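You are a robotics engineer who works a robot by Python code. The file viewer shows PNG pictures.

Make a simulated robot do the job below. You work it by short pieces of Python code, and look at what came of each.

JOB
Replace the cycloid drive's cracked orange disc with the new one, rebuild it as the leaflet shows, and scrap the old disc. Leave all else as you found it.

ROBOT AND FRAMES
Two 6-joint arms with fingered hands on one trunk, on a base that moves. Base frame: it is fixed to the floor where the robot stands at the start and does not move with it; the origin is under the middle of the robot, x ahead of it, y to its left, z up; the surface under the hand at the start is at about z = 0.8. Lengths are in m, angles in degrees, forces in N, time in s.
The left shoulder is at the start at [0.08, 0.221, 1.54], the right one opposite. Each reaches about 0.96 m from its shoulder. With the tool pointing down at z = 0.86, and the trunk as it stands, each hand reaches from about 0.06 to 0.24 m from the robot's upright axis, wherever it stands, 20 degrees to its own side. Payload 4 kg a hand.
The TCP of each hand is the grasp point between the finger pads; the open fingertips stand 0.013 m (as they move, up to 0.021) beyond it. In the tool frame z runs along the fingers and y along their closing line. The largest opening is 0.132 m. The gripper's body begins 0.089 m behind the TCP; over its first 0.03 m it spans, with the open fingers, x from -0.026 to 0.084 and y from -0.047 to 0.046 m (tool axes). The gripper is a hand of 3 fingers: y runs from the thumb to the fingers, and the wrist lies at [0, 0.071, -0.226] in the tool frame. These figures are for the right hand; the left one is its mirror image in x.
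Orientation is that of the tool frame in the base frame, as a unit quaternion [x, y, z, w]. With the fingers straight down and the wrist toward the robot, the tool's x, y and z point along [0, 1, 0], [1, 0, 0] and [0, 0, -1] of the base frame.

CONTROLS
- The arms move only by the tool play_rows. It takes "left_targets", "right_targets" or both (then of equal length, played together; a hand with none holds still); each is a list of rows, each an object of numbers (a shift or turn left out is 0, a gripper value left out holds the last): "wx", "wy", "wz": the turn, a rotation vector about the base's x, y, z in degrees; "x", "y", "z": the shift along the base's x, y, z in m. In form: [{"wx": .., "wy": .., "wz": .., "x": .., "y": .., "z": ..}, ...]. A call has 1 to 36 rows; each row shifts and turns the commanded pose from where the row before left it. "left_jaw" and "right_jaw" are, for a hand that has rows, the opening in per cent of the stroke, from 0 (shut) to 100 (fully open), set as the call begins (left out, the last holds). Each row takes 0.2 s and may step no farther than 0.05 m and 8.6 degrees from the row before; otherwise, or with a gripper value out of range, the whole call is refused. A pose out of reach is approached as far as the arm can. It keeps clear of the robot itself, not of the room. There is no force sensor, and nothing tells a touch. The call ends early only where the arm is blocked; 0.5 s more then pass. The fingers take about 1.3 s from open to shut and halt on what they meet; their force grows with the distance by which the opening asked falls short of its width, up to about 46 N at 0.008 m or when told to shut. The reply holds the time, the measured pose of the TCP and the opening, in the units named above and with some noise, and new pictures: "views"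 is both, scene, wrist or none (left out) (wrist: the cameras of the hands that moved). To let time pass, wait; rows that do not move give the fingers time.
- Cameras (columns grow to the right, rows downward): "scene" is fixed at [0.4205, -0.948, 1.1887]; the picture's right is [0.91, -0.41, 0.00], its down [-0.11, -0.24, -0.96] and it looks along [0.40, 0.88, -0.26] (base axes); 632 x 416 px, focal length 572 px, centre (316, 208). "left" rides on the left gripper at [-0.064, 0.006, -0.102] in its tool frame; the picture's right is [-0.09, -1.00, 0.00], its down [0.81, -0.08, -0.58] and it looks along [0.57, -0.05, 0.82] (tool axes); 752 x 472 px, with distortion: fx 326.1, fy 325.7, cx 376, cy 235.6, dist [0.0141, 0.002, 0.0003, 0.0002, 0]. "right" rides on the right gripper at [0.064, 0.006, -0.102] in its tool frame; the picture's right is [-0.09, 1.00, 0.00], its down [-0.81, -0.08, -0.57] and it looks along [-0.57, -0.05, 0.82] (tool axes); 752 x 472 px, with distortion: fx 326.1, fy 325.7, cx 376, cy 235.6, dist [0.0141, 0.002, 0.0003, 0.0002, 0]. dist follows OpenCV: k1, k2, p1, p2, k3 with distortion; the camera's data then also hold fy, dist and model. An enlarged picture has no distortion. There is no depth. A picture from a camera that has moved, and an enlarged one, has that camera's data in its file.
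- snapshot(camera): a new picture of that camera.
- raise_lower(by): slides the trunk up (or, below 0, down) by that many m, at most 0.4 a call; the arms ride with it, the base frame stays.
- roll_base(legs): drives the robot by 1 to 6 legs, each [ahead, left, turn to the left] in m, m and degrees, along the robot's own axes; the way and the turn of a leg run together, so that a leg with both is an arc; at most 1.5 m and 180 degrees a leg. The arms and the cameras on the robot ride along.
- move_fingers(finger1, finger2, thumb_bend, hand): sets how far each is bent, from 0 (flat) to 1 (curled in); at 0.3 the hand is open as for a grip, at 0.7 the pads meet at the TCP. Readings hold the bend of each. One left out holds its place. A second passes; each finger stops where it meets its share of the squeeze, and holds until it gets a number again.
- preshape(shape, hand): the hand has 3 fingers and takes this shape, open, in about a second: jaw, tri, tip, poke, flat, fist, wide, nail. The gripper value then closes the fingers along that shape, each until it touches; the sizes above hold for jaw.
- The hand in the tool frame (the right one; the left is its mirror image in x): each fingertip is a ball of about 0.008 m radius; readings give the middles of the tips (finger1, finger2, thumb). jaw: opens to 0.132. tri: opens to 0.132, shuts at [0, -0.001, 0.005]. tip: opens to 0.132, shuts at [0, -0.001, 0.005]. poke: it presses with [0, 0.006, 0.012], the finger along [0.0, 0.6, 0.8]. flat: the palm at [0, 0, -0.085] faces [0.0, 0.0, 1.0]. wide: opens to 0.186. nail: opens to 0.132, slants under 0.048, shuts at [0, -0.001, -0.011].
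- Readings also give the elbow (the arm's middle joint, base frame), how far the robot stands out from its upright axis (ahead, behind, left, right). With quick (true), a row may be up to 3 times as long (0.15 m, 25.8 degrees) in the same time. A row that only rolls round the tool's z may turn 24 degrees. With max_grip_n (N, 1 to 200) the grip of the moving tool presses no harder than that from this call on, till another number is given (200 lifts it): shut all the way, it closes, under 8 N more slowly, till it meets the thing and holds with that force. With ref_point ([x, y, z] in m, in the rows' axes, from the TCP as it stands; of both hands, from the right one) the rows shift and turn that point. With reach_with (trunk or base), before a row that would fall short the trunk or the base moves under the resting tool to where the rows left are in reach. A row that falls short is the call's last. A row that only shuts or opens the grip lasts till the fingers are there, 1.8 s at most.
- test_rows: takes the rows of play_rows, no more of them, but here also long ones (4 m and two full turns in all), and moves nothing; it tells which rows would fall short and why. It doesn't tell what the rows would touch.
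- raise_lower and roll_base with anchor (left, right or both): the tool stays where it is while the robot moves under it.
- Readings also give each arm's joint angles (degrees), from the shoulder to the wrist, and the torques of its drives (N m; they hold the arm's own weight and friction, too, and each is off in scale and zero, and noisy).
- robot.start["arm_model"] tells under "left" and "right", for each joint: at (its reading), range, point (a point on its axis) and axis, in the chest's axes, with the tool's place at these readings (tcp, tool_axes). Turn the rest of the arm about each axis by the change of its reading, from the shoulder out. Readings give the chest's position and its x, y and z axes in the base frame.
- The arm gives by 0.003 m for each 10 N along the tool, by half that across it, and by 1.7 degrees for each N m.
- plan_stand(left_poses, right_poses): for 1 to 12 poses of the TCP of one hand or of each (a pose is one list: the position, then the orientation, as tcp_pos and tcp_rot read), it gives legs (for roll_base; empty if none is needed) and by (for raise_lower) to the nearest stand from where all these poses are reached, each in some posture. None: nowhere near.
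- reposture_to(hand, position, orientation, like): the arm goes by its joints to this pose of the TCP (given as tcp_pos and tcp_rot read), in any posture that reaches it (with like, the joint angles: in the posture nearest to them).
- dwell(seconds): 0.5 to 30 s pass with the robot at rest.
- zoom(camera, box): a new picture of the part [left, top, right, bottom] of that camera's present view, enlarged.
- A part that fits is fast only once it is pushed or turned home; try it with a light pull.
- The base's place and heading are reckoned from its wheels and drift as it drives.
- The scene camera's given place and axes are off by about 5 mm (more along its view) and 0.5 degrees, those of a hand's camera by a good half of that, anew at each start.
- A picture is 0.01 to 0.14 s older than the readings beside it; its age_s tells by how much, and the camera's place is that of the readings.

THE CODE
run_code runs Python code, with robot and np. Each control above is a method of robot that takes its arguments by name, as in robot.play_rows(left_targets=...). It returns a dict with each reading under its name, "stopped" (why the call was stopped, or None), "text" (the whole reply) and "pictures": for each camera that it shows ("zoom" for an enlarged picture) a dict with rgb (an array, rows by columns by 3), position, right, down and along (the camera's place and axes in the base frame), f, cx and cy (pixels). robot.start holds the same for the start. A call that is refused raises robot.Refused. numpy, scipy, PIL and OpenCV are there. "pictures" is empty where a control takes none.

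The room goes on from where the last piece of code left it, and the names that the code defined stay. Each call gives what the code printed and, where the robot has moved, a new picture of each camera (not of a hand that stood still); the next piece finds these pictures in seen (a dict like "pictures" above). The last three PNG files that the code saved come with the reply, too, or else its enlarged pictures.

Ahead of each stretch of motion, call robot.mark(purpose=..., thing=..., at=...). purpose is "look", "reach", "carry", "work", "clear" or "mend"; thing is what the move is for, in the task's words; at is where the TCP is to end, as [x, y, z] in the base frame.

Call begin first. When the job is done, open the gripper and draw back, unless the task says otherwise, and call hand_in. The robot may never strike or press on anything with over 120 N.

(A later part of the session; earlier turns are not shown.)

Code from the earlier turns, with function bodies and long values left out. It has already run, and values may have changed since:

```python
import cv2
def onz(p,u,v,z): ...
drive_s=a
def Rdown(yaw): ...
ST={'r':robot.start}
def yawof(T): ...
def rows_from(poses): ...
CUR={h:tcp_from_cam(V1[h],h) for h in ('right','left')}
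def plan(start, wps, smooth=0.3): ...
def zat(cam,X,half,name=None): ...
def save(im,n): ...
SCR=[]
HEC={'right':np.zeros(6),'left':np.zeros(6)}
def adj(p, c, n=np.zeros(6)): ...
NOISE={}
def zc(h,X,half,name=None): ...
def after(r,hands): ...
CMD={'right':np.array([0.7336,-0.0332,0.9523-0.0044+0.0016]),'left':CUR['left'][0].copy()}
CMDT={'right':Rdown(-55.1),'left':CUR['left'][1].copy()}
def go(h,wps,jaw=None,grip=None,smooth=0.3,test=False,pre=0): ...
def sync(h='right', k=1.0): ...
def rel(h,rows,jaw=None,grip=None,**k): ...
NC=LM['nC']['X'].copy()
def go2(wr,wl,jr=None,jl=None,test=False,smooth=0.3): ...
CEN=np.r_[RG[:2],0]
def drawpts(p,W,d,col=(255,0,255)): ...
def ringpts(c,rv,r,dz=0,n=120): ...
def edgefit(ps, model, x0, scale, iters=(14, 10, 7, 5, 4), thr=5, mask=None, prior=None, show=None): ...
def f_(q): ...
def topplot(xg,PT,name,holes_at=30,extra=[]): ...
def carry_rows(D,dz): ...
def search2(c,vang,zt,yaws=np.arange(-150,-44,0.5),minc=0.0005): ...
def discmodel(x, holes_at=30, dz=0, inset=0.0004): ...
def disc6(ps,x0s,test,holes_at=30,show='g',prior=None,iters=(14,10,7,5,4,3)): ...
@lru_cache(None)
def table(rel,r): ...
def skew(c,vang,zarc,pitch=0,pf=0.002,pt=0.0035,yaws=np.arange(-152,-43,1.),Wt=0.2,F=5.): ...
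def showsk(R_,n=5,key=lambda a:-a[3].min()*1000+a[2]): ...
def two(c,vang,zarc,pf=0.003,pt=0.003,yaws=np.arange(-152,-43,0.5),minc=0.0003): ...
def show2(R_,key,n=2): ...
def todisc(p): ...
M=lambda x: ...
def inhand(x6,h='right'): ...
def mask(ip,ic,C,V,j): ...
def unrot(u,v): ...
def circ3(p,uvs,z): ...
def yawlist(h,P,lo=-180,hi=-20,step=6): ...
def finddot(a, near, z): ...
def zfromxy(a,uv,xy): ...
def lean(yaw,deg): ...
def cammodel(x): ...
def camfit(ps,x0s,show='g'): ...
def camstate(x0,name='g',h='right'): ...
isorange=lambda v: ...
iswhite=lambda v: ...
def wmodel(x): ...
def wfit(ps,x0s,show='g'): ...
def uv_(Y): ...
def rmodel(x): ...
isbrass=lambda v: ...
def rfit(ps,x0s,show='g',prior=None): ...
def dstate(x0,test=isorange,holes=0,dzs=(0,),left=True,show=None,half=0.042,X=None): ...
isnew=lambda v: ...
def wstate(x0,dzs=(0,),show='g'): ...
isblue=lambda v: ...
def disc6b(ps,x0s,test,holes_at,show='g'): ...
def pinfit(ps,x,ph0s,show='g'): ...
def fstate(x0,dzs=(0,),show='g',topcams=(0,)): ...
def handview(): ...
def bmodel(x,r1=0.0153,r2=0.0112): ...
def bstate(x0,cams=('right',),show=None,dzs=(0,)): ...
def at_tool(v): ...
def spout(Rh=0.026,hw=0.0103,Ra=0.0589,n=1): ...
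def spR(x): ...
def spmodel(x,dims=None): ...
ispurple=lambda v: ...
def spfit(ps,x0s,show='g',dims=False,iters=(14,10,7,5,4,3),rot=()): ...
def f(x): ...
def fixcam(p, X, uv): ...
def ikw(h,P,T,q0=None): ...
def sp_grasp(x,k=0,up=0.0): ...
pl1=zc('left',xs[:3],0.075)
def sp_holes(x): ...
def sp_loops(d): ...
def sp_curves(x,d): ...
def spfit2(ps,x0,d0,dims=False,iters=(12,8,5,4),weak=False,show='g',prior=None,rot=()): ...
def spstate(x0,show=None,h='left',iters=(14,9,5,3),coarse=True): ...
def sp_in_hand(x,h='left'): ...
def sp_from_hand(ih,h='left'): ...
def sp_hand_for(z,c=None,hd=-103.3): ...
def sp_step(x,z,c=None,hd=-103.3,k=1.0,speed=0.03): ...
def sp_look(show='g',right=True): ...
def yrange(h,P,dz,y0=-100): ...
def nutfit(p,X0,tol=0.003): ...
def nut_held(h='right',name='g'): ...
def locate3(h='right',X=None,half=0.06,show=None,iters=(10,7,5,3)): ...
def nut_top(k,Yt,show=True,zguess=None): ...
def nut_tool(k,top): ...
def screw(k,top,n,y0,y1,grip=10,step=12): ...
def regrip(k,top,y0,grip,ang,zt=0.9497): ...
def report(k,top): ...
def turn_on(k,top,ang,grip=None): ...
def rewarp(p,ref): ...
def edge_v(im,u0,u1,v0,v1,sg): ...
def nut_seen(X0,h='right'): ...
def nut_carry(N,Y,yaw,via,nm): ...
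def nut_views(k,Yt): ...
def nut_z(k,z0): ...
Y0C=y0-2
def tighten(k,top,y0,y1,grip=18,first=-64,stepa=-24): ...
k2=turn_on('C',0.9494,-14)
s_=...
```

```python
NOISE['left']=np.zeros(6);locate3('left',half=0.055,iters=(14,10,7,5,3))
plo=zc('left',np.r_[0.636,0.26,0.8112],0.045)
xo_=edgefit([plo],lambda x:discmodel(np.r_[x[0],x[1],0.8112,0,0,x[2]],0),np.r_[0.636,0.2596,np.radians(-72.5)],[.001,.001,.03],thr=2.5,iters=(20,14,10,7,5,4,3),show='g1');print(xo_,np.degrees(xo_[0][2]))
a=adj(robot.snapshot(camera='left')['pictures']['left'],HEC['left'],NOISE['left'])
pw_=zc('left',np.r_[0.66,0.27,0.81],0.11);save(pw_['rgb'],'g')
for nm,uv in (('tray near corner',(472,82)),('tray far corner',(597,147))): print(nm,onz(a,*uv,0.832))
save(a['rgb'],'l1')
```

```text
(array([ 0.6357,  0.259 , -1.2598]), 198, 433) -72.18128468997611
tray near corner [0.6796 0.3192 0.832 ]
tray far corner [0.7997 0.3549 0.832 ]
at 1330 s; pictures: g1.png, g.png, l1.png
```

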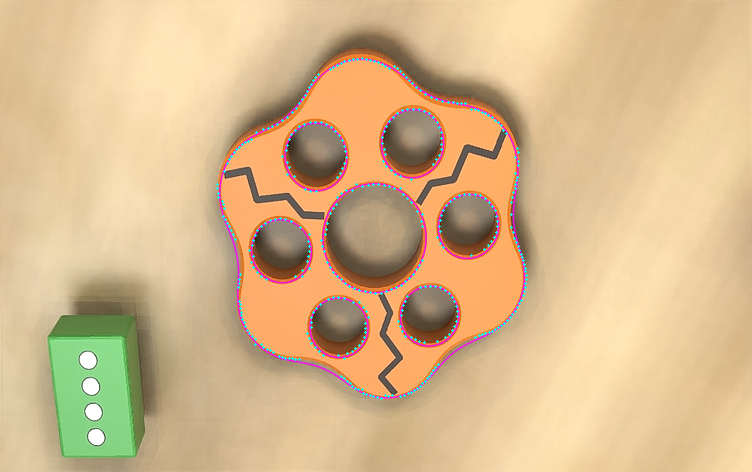

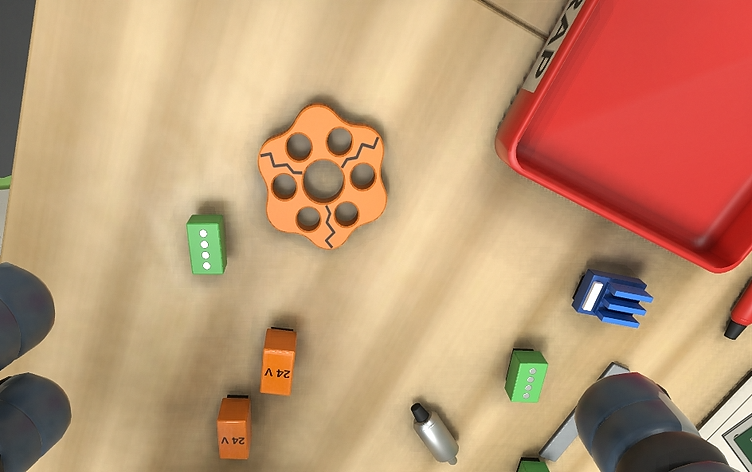

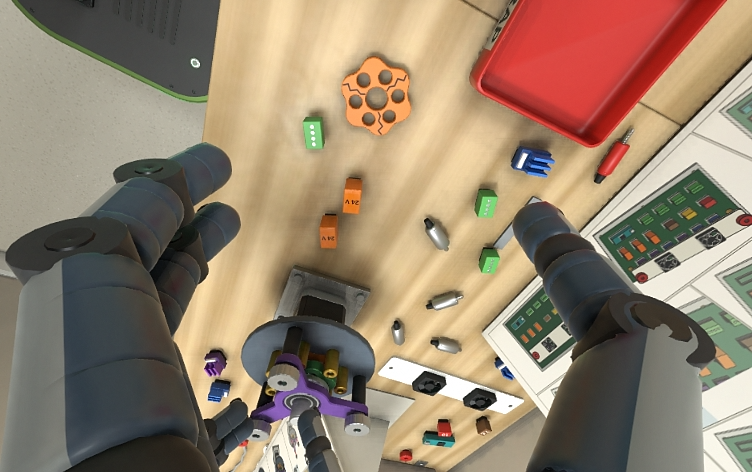

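```python
XD=np.r_[xo_[0][:2],0.8112,0,0,xo_[0][2]];YD=-72.2
TD=lean(YD,0.8);GD_=XD[:3]-TD@np.array([0,-0.0012,0.0025])
sync('left',0.7);sync('right',0.6)
for P_,y_ in ((GD_,YD),(np.array([0.722,0.397,0.817]),-118)):
    print(ikw('left',P_,Rdown(y_),[-10,30,0,45,-30,-80,-80]))
wl=[(GD_+[0,0,0.07],TD,0.12),(GD_+[0,0,0.025],TD,0.07)]
wr=[(CMD['right']+[-0.01,-0.01,0.03],None,0.12),(np.array([0.56,-0.17,1.03]),-130,0.2)]
a_=rows_from(plan((CMD['right'],CMDT['right']),wr,0.3));b_=rows_from(plan((CMD['left'],CMDT['left']),wl,0.3));n_=max(len(a_),len(b_))
t=robot.test_rows(right_targets=a_+[dict(x=0.)]*(n_-len(a_)),left_targets=b_+[dict(x=0.)]*(n_-len(b_)))['text'];print(t)
if 'short' not in t:
    robot.mark(purpose='reach',thing='old cracked orange disc',at=[float(v) for v in GD_])
    go2(wr,wl,jr=0.10,jl=0.062)
    def oldfit(x0,flat=True,show='g'):
        p=zc('left',x0[:3],0.042)
        if flat:
            x,n,N=edgefit([p],lambda x:discmodel(np.r_[x[0],x[1],x0[2],0,0,x[2]],0),np.r_[x0[:2],x0[5]],[.001,.001,.03],thr=2.5,iters=(24,16,10,7,5,4,3));x0=np.r_[x[:2],x0[2],0,0,x[2]];print(x0,n,N)
        x=disc6([p],[x0],isorange,holes_at=0,show=show,iters=(10,7,5,4,3));inhand(x0,'left');inhand(x,'left');return x0,x
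    xd0,xd1=oldfit(XD)
```

```text
(array([-24.0278,  23.3998,   0.    ,  36.7326, -33.92  , -84.2832, -48.9632]), np.float64(9.67191424629614e-13))
(array([ -6.3036,  30.8469,   0.    ,  24.2983, -51.4462, -43.3887, -88.2936]), np.float64(2.0011762950813377e-12))
every row is in reach
left fingertips at the last pose, as now bent (base frame): [[0.643, 0.198, 0.833], [0.666, 0.205, 0.833], [0.617, 0.317, 0.832]]
right fingertips at the last pose, as now bent (base frame): [[0.554, -0.198, 1.027], [0.536, -0.183, 1.027], [0.579, -0.151, 1.028]]
  t=1334.7 [ 0.5621 -0.1727  1.0315] [0.5636, -0.1715, 1.0323] yaw -130.5 open 0.1006 bend [0.4, 0.4, 0.4]
  t=1334.7 [0.6355 0.2596 0.8378] [0.6383, 0.26, 0.8367] yaw -72.3 open 0.061 bend [0.51, 0.52, 0.51]
[ 0.6337  0.259   0.8112  0.      0.     -1.2623] 186 419
[0.6345 0.259  0.8098] [  0.2  -0.2 -72.3] 190 440
  centre in tool [-2.  -0.2 26.6] tilt 0.0 valley-yaw 0.0 | f1 z 21.4 gap 10.6 | f2 z 22.1 gap 9.8 | th z 21.9 gap 13.0 
  centre in tool [-1.2 -0.  28. ] tilt 0.3 valley-yaw 0.0 | f1 z 23.0 gap 10.4 | f2 z 23.5 gap 9.4 | th z 23.3 gap 13.4
at 1335 s; pictures: scene, right, left, g.png
```

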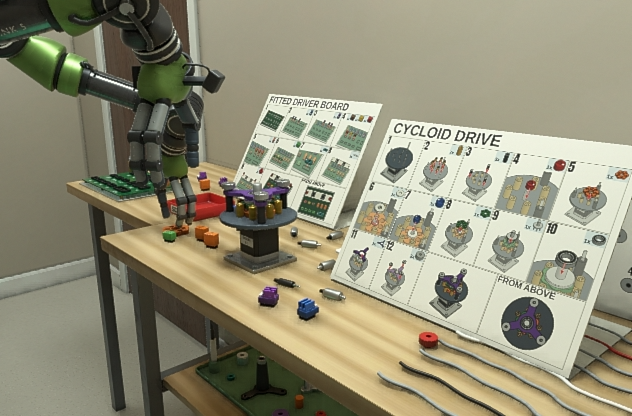

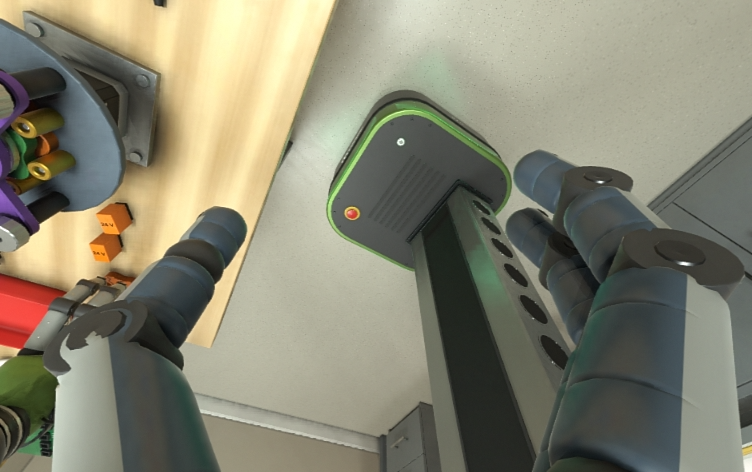

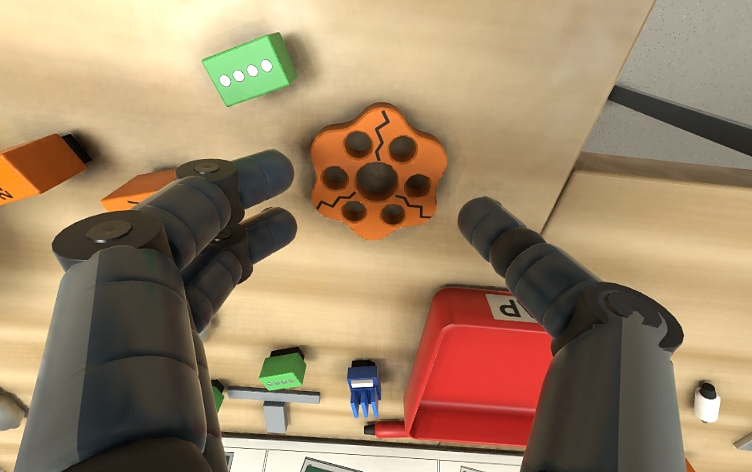

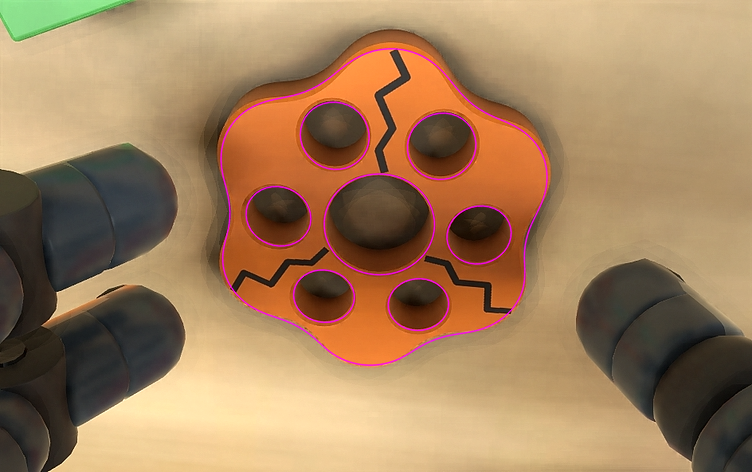

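```python
d=CUR['left'][1]@np.array([-0.0017,0.0011,0.0243])
go('left',[(CMD['left']+d,None,0.045)])
xd0,xd1=oldfit(xd0);print(ST['r']['left_joint torques'],CMD['left'])
s_=zat('scene',XD[:3],0.04);save(s_['rgb'],'s1')
```

```text
t=1336.0 [0.6344 0.2579 0.8151] [0.6348, 0.2577, 0.8138] yaw -72.4 open 0.0612 bend [0.52, 0.52, 0.51]
[ 0.6353  0.2602  0.8112  0.      0.     -1.2629] 201 428
[0.636  0.2602 0.8102] [  0.   -0.1 -72.3] 203 446
  centre in tool [ 1.6 -1.9  3.9] tilt 0.0 valley-yaw 0.0 | f1 z -1.2 gap 12.6 | f2 z -0.7 gap 11.2 | th z -0.8 gap 11.3 
  centre in tool [ 2.3 -1.7  4.9] tilt 0.1 valley-yaw 0.1 | f1 z -0.1 gap 12.6 | f2 z 0.3 gap 11.1 | th z 0.3 gap 11.3 
[1.08, 12.87, 1.53, 4.7, -0.39, 0.32, -0.25] [0.6349 0.2562 0.8144]
at 1336 s; pictures: scene, left, g.png, s1.png
```

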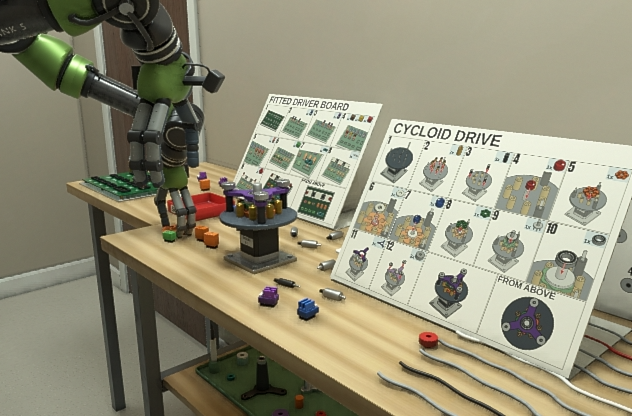

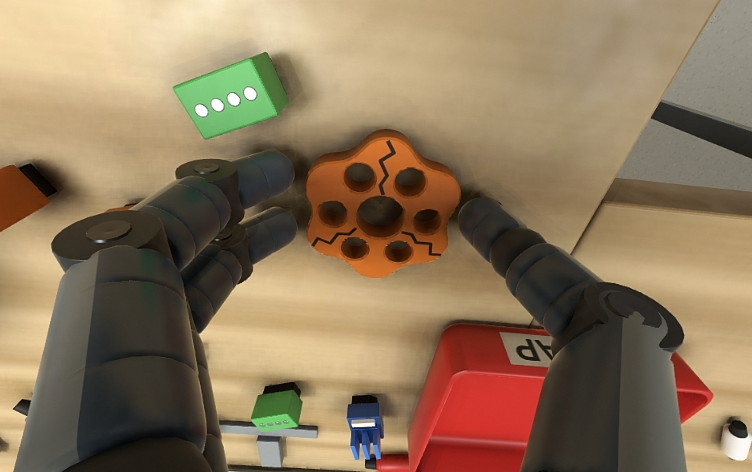

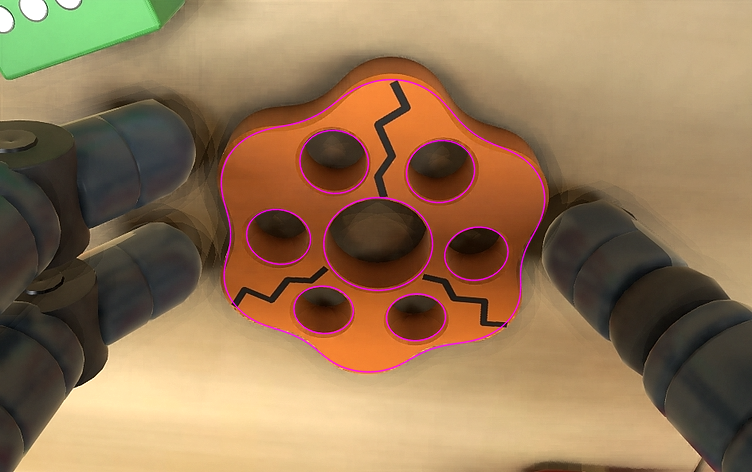

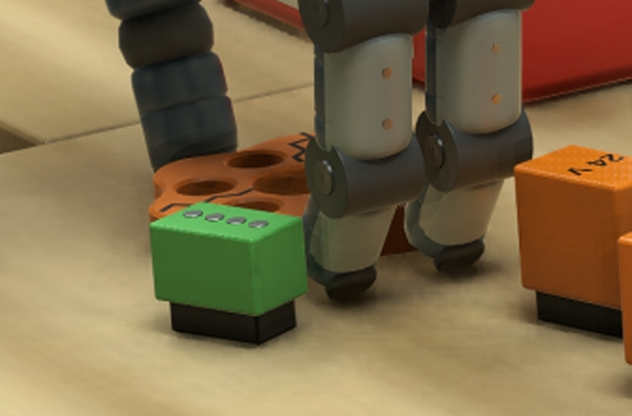

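```python
d=CUR['left'][1]@np.array([0.0015,-0.0005,0.0016])
rel('left',[dict(x=d[0],y=d[1],z=d[2]),{}])
xd0,xd1=oldfit(xd0);print(ST['r']['left_joint torques'],CMD['left'])
s_=zat('scene',XD[:3],0.04);save(s_['rgb'],'s1')
```

```text
t=1337.1 [0.6341 0.2579 0.8158] [0.6368, 0.2582, 0.8153] yaw -72.1 open 0.0621 bend [0.51, 0.51, 0.51]
[ 0.6336  0.2599  0.8112  0.      0.     -1.2596] 199 455
[0.6329 0.2599 0.8122] [ -0.9   0.2 -72.5] 203 420
  centre in tool [ 0.2 -2.1  4.6] tilt 0.0 valley-yaw -0.1 | f1 z 0.4 gap 12.9 | f2 z -0.3 gap 13.0 | th z 0.1 gap 11.3 
  centre in tool [-0.5 -2.3  3.6] tilt 0.9 valley-yaw -0.5 | f1 z -1.2 gap 13.1 | f2 z -1.8 gap 13.3 | th z -0.4 gap 11.1 
[2.23, 11.55, 1.87, 4.47, -0.19, 0.83, -0.31] [0.6362 0.2571 0.8128]
at 1337 s; pictures: scene, g.png, s1.png
```

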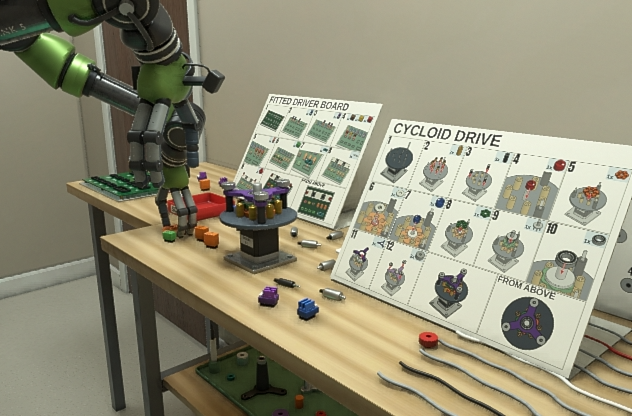

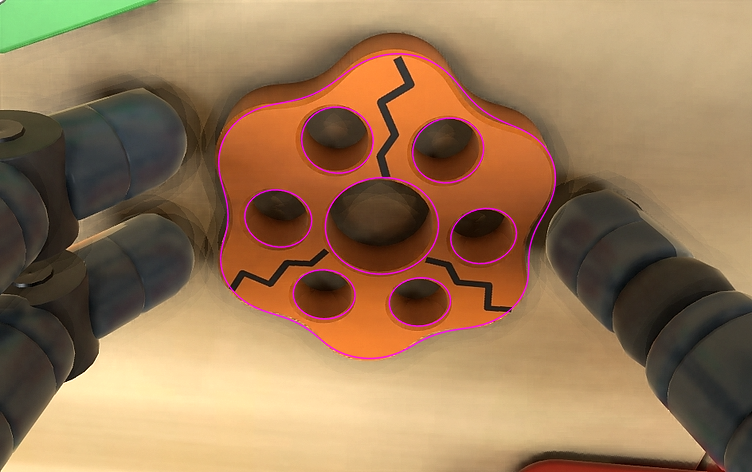

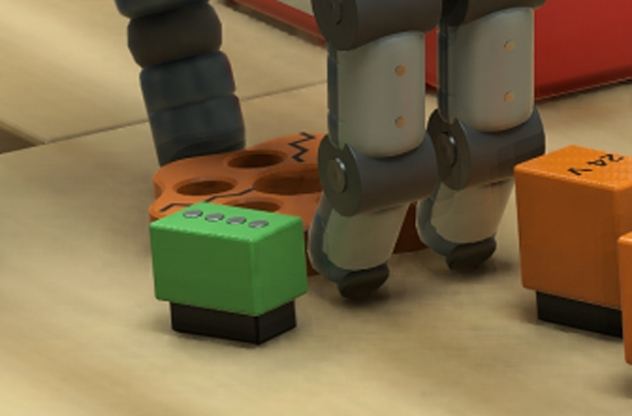

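```python
rel('left',[dict(z=0.0003),{}],jaw=0.04,grip=3)
print(ST['r']['left_fingertips'])
xd0,xd1=oldfit(xd0,show=None)
robot.mark(purpose='carry',thing='old cracked orange disc',at=[0.722,0.397,0.818])
Pb4=CUR['left'][0].copy()
go('left',[(CMD['left']+[0,0,0.012],None,0.025)])
xd2,xd3=oldfit(np.r_[xd0[:3]+[0,0,0.0105],0,0,xd0[5]],flat=False)
print(ST['r']['left_fingertips'])
s_=zat('scene',XD[:3]+[0,0,0.005],0.04);save(s_['rgb'],'s1')
```

```text
t=1338.4 [0.6351 0.2586 0.815 ] [0.637, 0.2601, 0.8144] yaw -72.1 open 0.0533 bend [0.54, 0.55, 0.53]
[[-0.0126, 0.0341, 0.005], [0.0128, 0.0328, 0.0053], [-0.0002, -0.0369, 0.0042]]
[ 0.6331  0.2609  0.8112  0.      0.     -1.2552] 207 440
[0.6329 0.2609 0.8115] [ -0.6   0.3 -72.1] 219 417
  centre in tool [-1.2 -2.9  3.8] tilt 0.0 valley-yaw 0.2 | f1 z -1.1 gap 8.6 | f2 z -1.3 gap 7.8 | th z -0.6 gap 6.9 
  centre in tool [-1.4 -2.9  3.5] tilt 0.7 valley-yaw 0.0 | f1 z -1.7 gap 8.6 | f2 z -1.8 gap 7.8 | th z -0.6 gap 6.9 
  t=1339.6 [0.6346 0.2562 0.8236] [0.6371, 0.2575, 0.823] yaw -72.2 open 0.0514 bend [0.55, 0.55, 0.54]
[0.633  0.2581 0.82  ] [ -1.3  -0.5 -72.5] 205 399
  centre in tool [-0.  -5.   1.9] tilt 0.0 valley-yaw 0.3 | f1 z -2.0 gap 9.7 | f2 z -2.8 gap 9.7 | th z -2.7 gap 2.6 
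  centre in tool [-1.  -2.4  3.6] tilt 1.4 valley-yaw -0.3 | f1 z -1.2 gap 7.0 | f2 z -2.0 gap 7.2 | th z -0.3 gap 5.3 
[[-0.0121, 0.0329, 0.0045], [0.0128, 0.0328, 0.0053], [0.0002, -0.0347, 0.0041]]
at 1340 s; pictures: scene, left, g.png, s1.png
```

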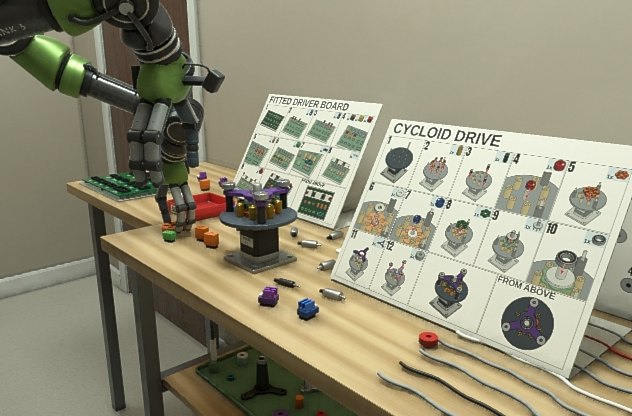

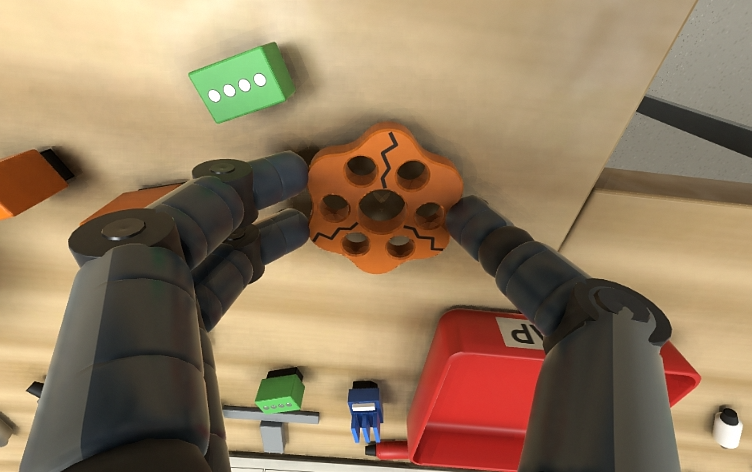

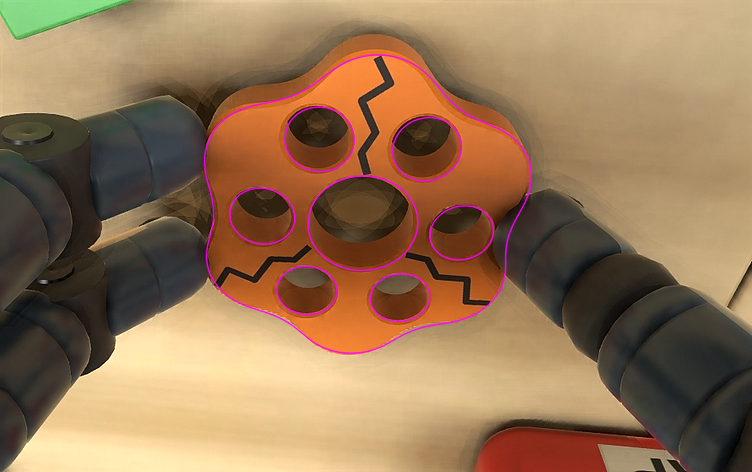

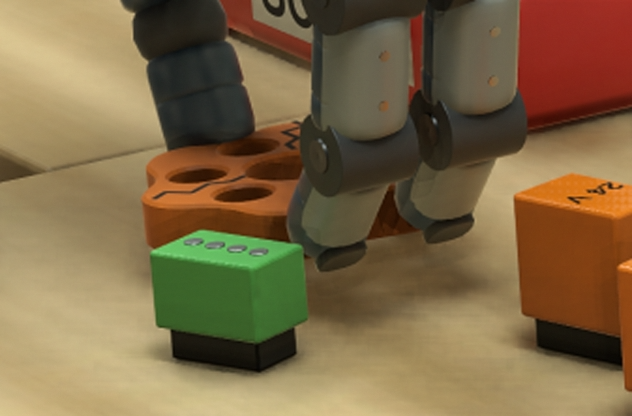

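```python
BOXL=[290,110,480,290]
v0=robot.zoom(camera='left',box=BOXL)['pictures']['zoom']['rgb']
r=robot.dwell(seconds=1.0);after(r,['left']);print(r['left_fingertips'])
v1=robot.zoom(camera='left',box=BOXL)['pictures']['zoom']['rgb']
g0=cv2.cvtColor(v0,cv2.COLOR_RGB2GRAY).astype(np.float32);g1=cv2.cvtColor(v1,cv2.COLOR_RGB2GRAY).astype(np.float32)
H_,W_=g0.shape;print(g0.shape,cv2.phaseCorrelate(g0[H_//4:3*H_//4,W_//4:3*W_//4],g1[H_//4:3*H_//4,W_//4:3*W_//4]))
save(np.hstack([v0,v1]),'g')
for nm,uv in (('near-right',(317,227)),('far-right',(441,378)),('far-left',(650,281)),('near-left',(523,85))):
    pass
q=adj(pl1,np.zeros(6));save(q['rgb'],'l1')
```

```text
t=1340.6 [0.6347 0.2563 0.8237] [0.6372, 0.2576, 0.8231] yaw -72.2 open 0.0514 bend [0.55, 0.55, 0.54]
[[-0.0121, 0.0329, 0.0045], [0.0128, 0.0328, 0.0053], [0.0002, -0.0347, 0.0041]]
(472, 752) ((0.03094386199887822, -0.02885619381127924), 0.9771397016114659)
at 1341 s; pictures: scene, g.png, l1.png
```

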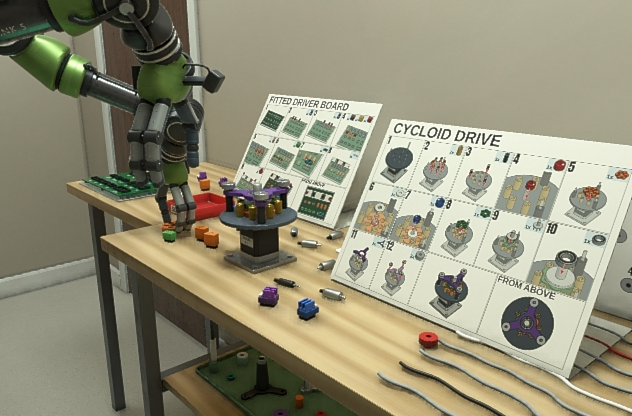

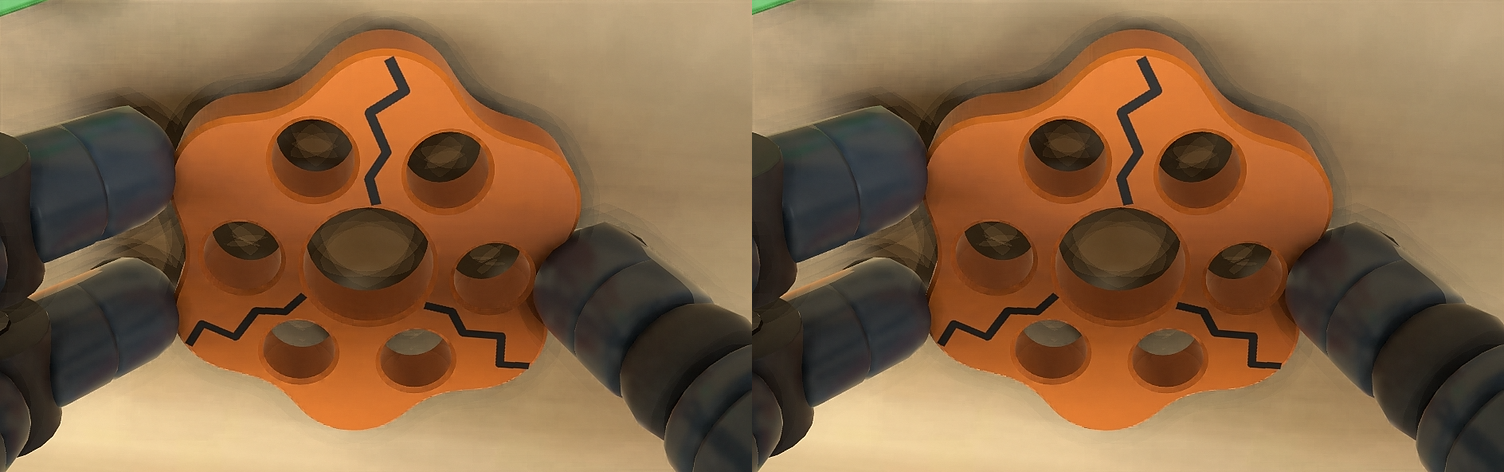

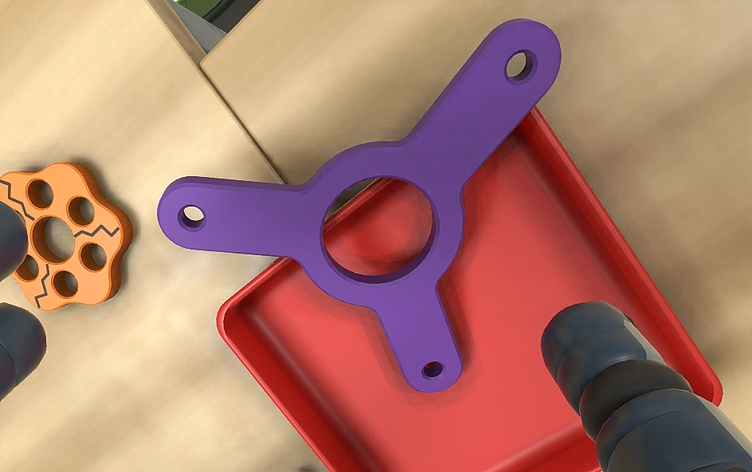

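```python
c1=onz(pl1,218,318,0.832);c2=onz(pl1,722,393,0.832);TC=(c1+c2)/2;print(c1,c2,TC,np.degrees(np.arctan2(*(c2-c1)[1::-1])))
TT=lean(-118,0.8);GT_=np.r_[TC[:2],0.8185]-TT@np.array([-0.001,-0.001,0]);GT_[2]=0.8185
wps=[(CMD['left']+[0,0.003,0.04],None,0.06),(np.r_[GT_[:2]+[-0.02,-0.03],0.868],TT,0.09),(np.r_[GT_[:2],0.845],TT,0.06)]
t=go('left',wps+[(GT_-[0,0,0.003],TT,0.05)],test=True,smooth=0.4)
if 'short' not in t:
    go('left',wps,smooth=0.4);print(ST['r']['left_joint angles'],ST['r']['left_joint torques'])
    s_=zat('scene',np.r_[TC[:2],0.83],0.06);save(s_['rgb'],'s1')
    a=adj(robot.snapshot(camera='left')['pictures']['left'],HEC['left']);im=a['rgb'].copy()
    drawpts(a,ringpts(np.r_[TC[:2],0.804],[0,0],0.03),im);save(im,'g')
```

```text
[0.6844 0.3205 0.832 ] [0.7613 0.4687 0.832 ] [0.7228 0.3946 0.832 ] 62.57299719844878
19 every row is in reach
  t=1344.4 [0.7224 0.3914 0.8441] [0.7225, 0.3929, 0.8432] yaw -118.0 open 0.0514 bend [0.55, 0.55, 0.54]
[-6.6, 23.0, 0.0, 44.1, -42.8, -51.7, -100.4] [2.3, 15.73, 1.58, 7.03, -0.53, 0.42, -0.32]
at 1344 s; pictures: scene, left, s1.png, g.png
```

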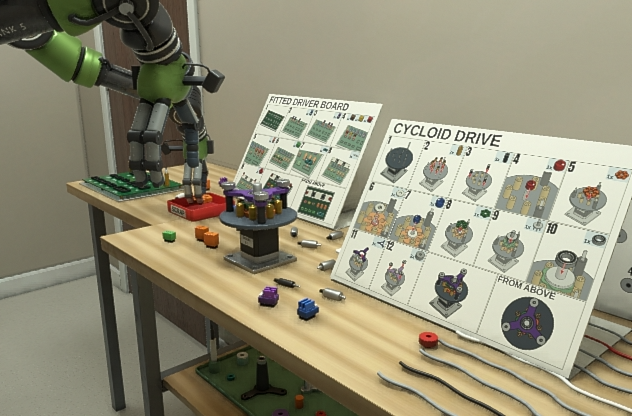

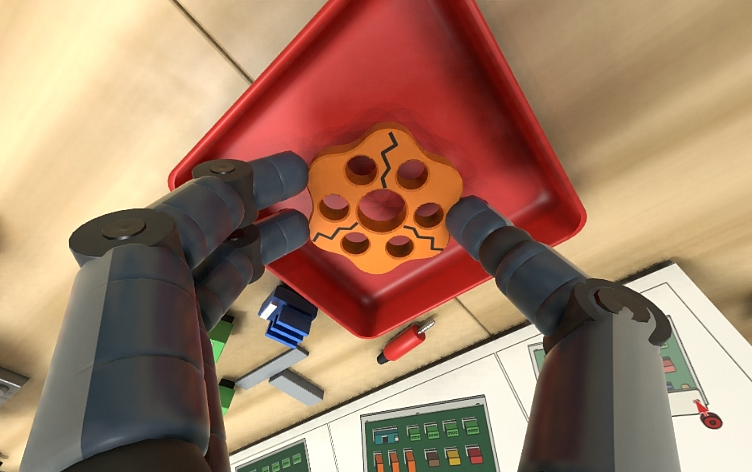

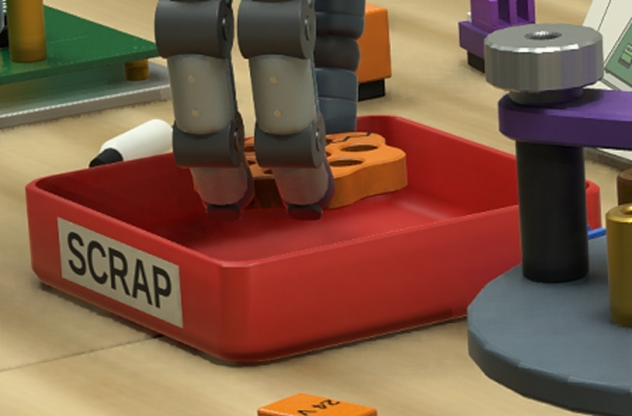

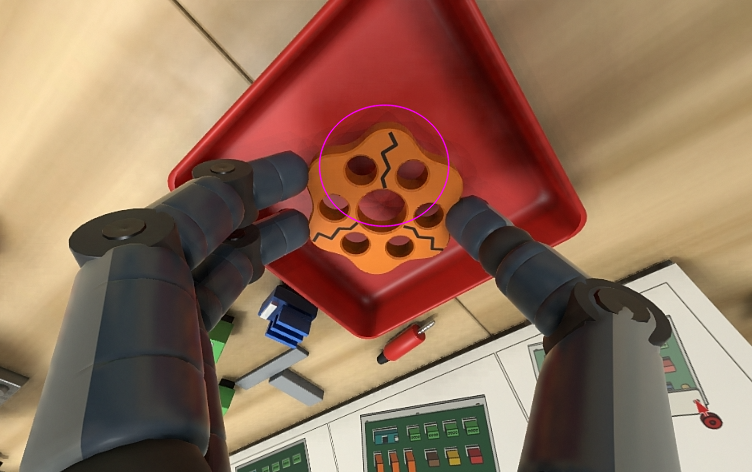

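```python
go('left',[(np.r_[CMD['left'][:2],0.8205],None,0.035)])
print(ST['r']['left_joint torques'],ST['r']['left_fingertips'])
v1=robot.zoom(camera='left',box=BOXL)['pictures']['zoom']['rgb'];save(np.hstack([v0,v1]),'g')
g1=cv2.cvtColor(v1,cv2.COLOR_RGB2GRAY).astype(np.float32);print(cv2.phaseCorrelate(g0[H_//4:3*H_//4,W_//4:3*W_//4],g1[H_//4:3*H_//4,W_//4:3*W_//4]))
```

```text
t=1345.9 [0.7208 0.3936 0.8191] [0.7227, 0.3947, 0.8196] yaw -118.0 open 0.0514 bend [0.55, 0.55, 0.54]
[0.94, 15.35, 1.85, 5.85, -0.67, 0.4, -0.3] [[-0.0121, 0.0329, 0.0045], [0.0128, 0.0328, 0.0053], [0.0002, -0.0347, 0.0041]]
((-0.04906767604902029, -0.1315204740922269), 0.6444673493504525)
at 1346 s; pictures: scene, left, g.png
```

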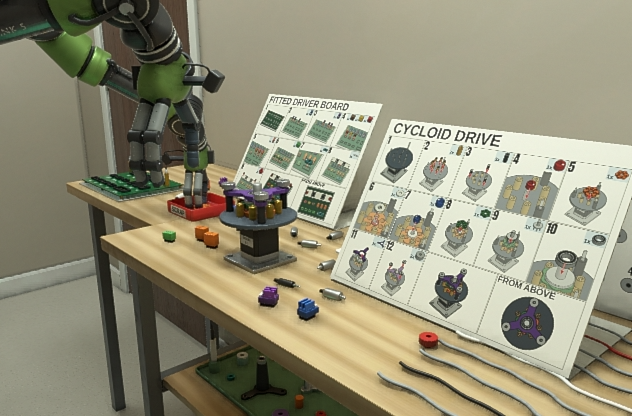

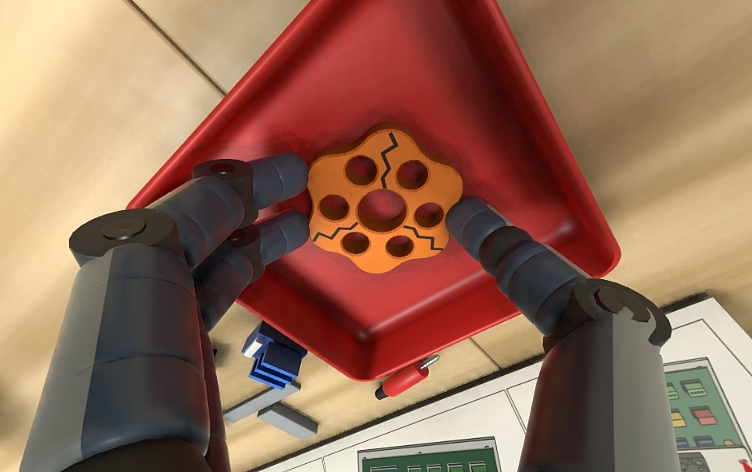

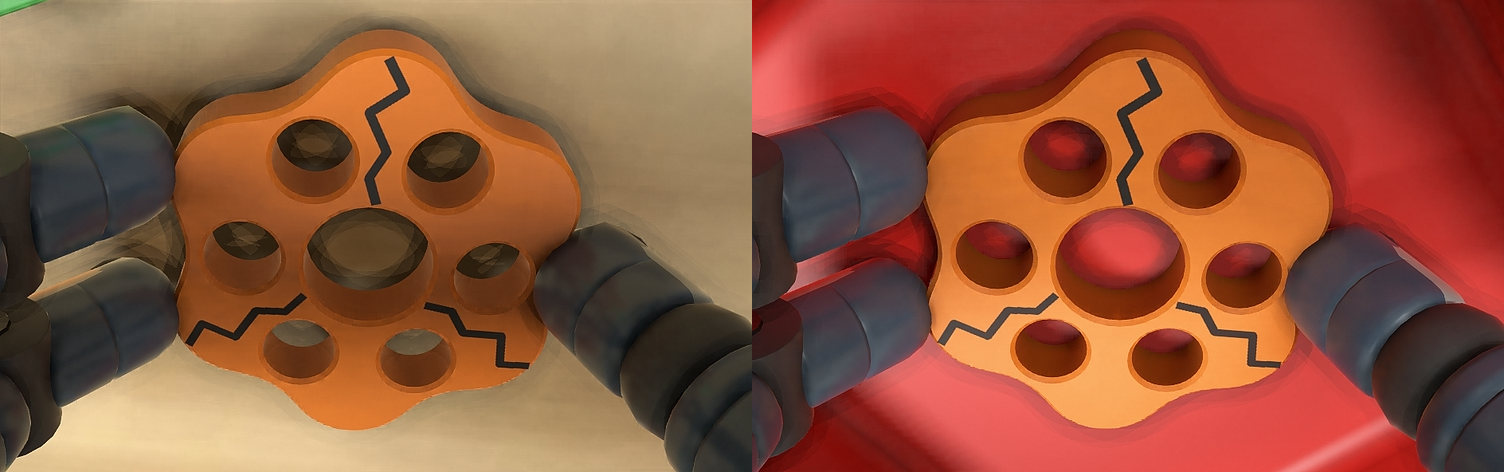

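```python
rel('left',[dict(z=-0.0018),{}]);print(ST['r']['left_joint torques'])
robot.mark(purpose='clear',thing='old cracked orange disc',at=[0.56,0.33,1.02])
rel('left',[{},{},{},dict(z=0.004),dict(z=0.012),dict(z=0.02),dict(z=0.02)],jaw=0.064)
xd4,xd5=oldfit(np.r_[CUR['left'][0][:2]+[0.001,0.002],0.814,0,0,np.radians(-118)])
```

```text
t=1346.4 [0.7219 0.3929 0.8185] [0.7233, 0.3941, 0.8175] yaw -118.1 open 0.0514 bend [0.55, 0.55, 0.54]
[1.6, 15.29, 1.89, 4.58, -0.49, 0.49, -0.24]
  t=1349.2 [0.7203 0.3945 0.8753] [0.7228, 0.3954, 0.8739] yaw -118.1 open 0.0645 bend [0.5, 0.51, 0.5]
[ 0.7215  0.3954  0.814   0.      0.     -2.0605] 226 489
[0.7216 0.3954 0.814 ] [   0.    -0.5 -118. ] 220 493
  centre in tool [ 0.9 -1.9 61.3] tilt 0.0 valley-yaw 0.0 | f1 z 57.3 gap 13.9 | f2 z 56.2 gap 12.8 | th z 57.6 gap 13.6 
  centre in tool [ 0.9 -1.9 61.4] tilt 0.5 valley-yaw 0.1 | f1 z 57.6 gap 13.6 | f2 z 56.4 gap 12.6 | th z 57.5 gap 13.7
at 1349 s; pictures: scene, left, g.png
```

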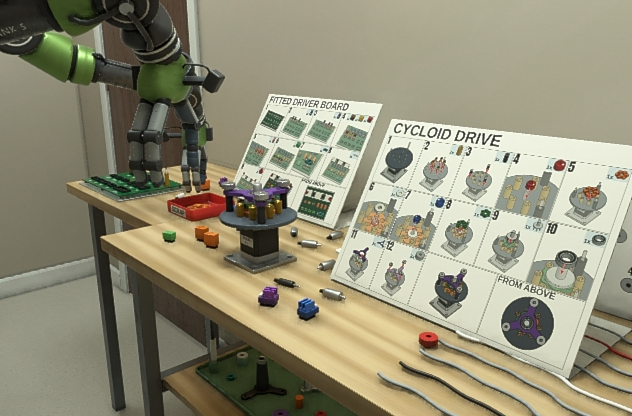

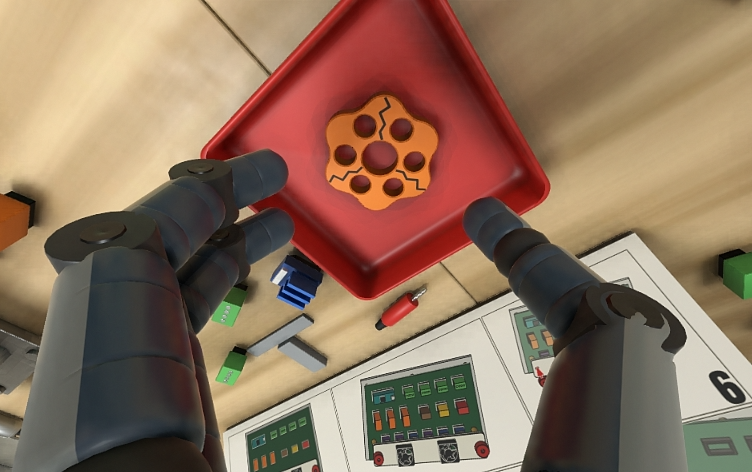

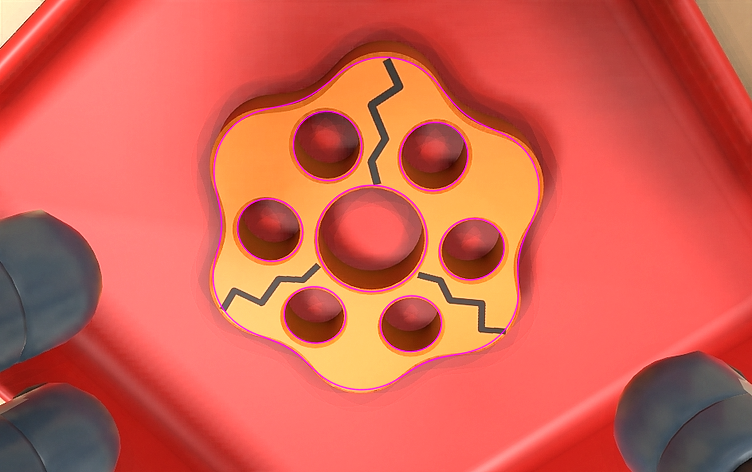

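```python
wps=[(np.array([0.68,0.37,0.95]),-125,0.16),(np.array([0.57,0.30,1.02]),-140,0.18)]
t=go('left',wps,test=True)
if 'short' not in t: go('left',wps,jaw=0.11)
now=robot.snapshot(camera='scene')['pictures']['scene']['rgb'];st0=robot.start['pictures']['scene']['rgb']
save(np.vstack([cv2.resize(i_[140:416,40:632],None,fx=2,fy=2,interpolation=cv2.INTER_CUBIC) for i_ in (st0,now)]),'g')
s_=zat('scene',np.r_[CEN[:2],0.915],0.055);save(np.hstack([rewarp(drive_s,s_),s_['rgb']]),'s1')
a=zc('left',np.r_[CEN[:2],0.915],0.06);save(np.ascontiguousarray(np.rot90(a['rgb'],2)),'l1')
```

```text
9 every row is in reach
  t=1351.6 [0.5686 0.301  1.0193] [0.5701, 0.3004, 1.0193] yaw -140.1 open 0.1102 bend [0.37, 0.37, 0.37]
at 1352 s; pictures: scene, left, g.png, s1.png, l1.png
```

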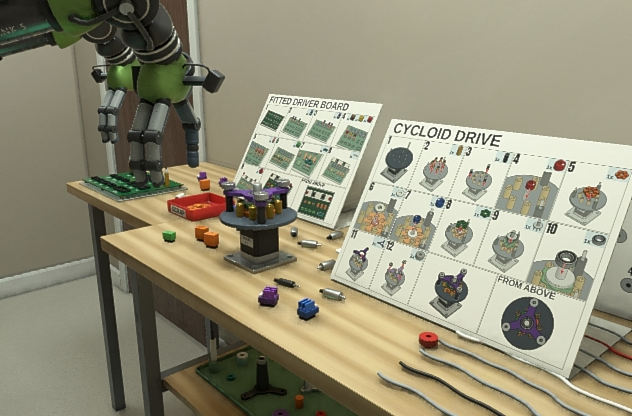

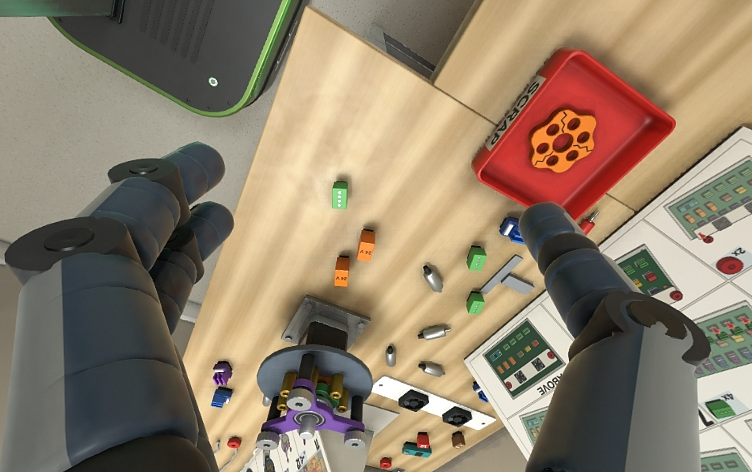

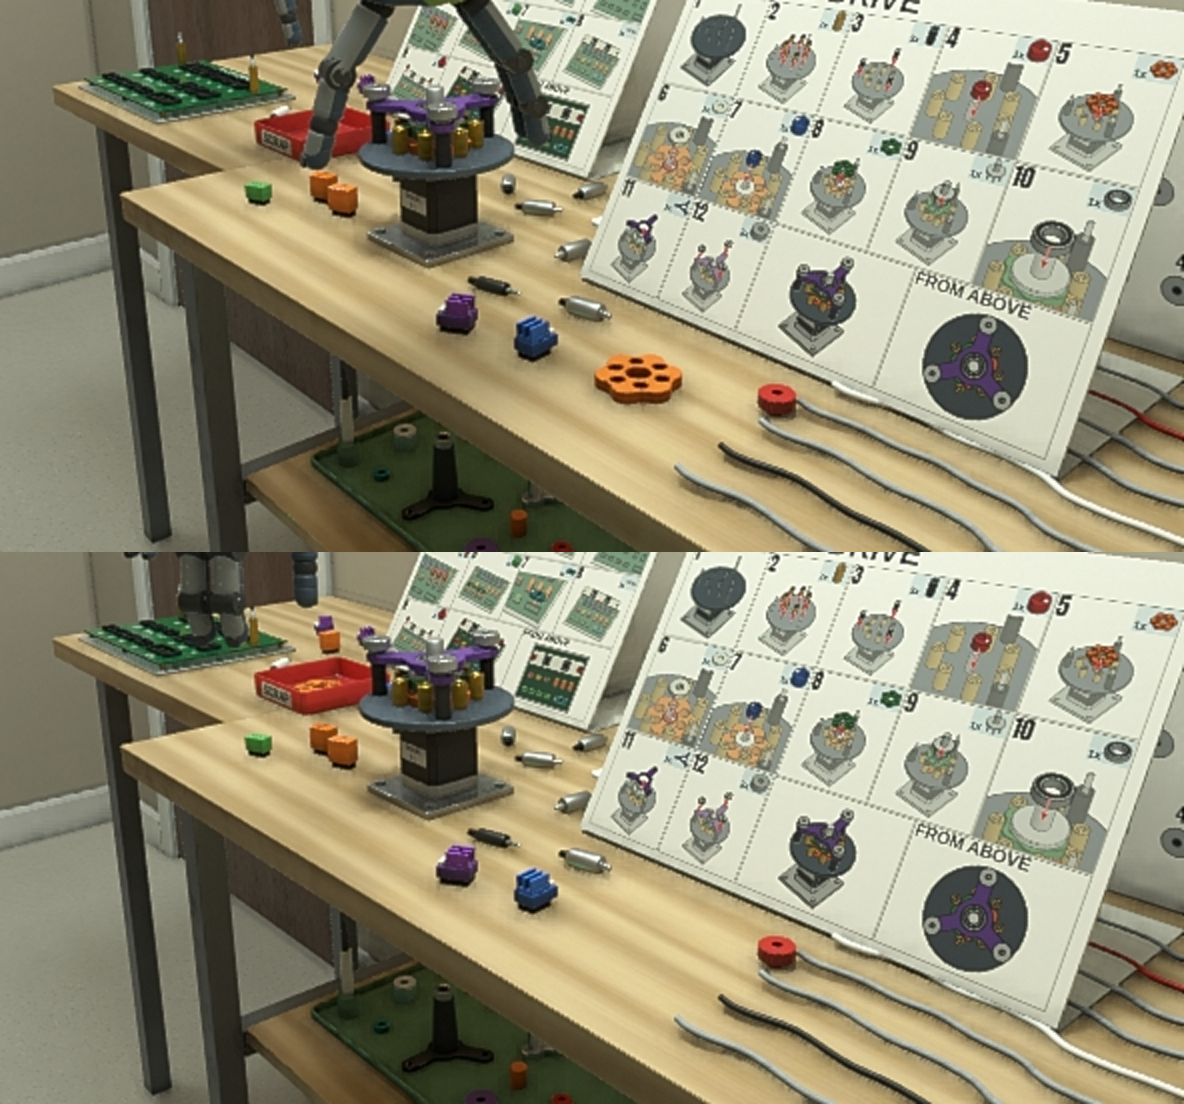

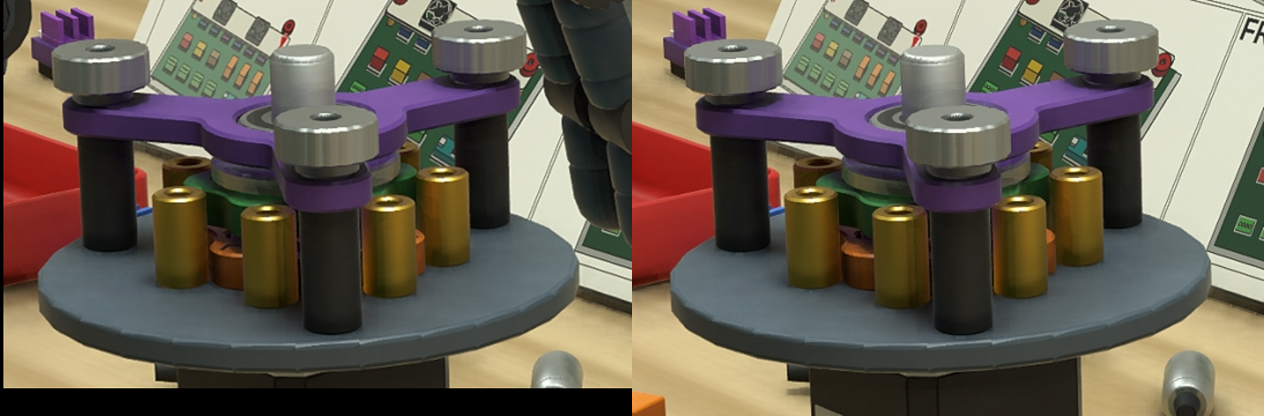

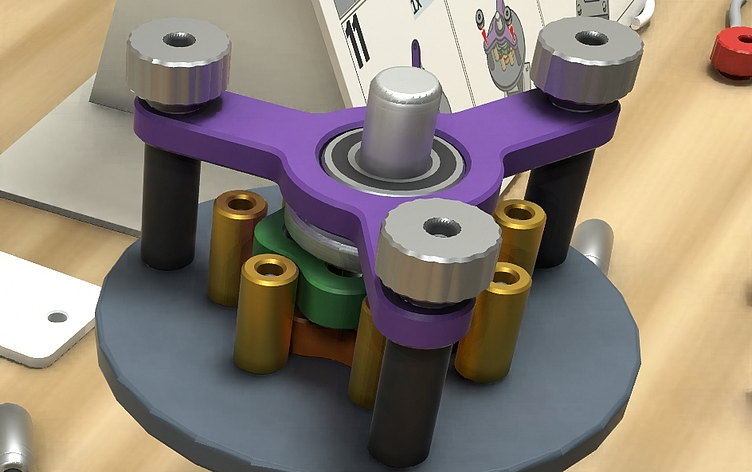

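Request:
hand_in()

```text
Handed in.
```

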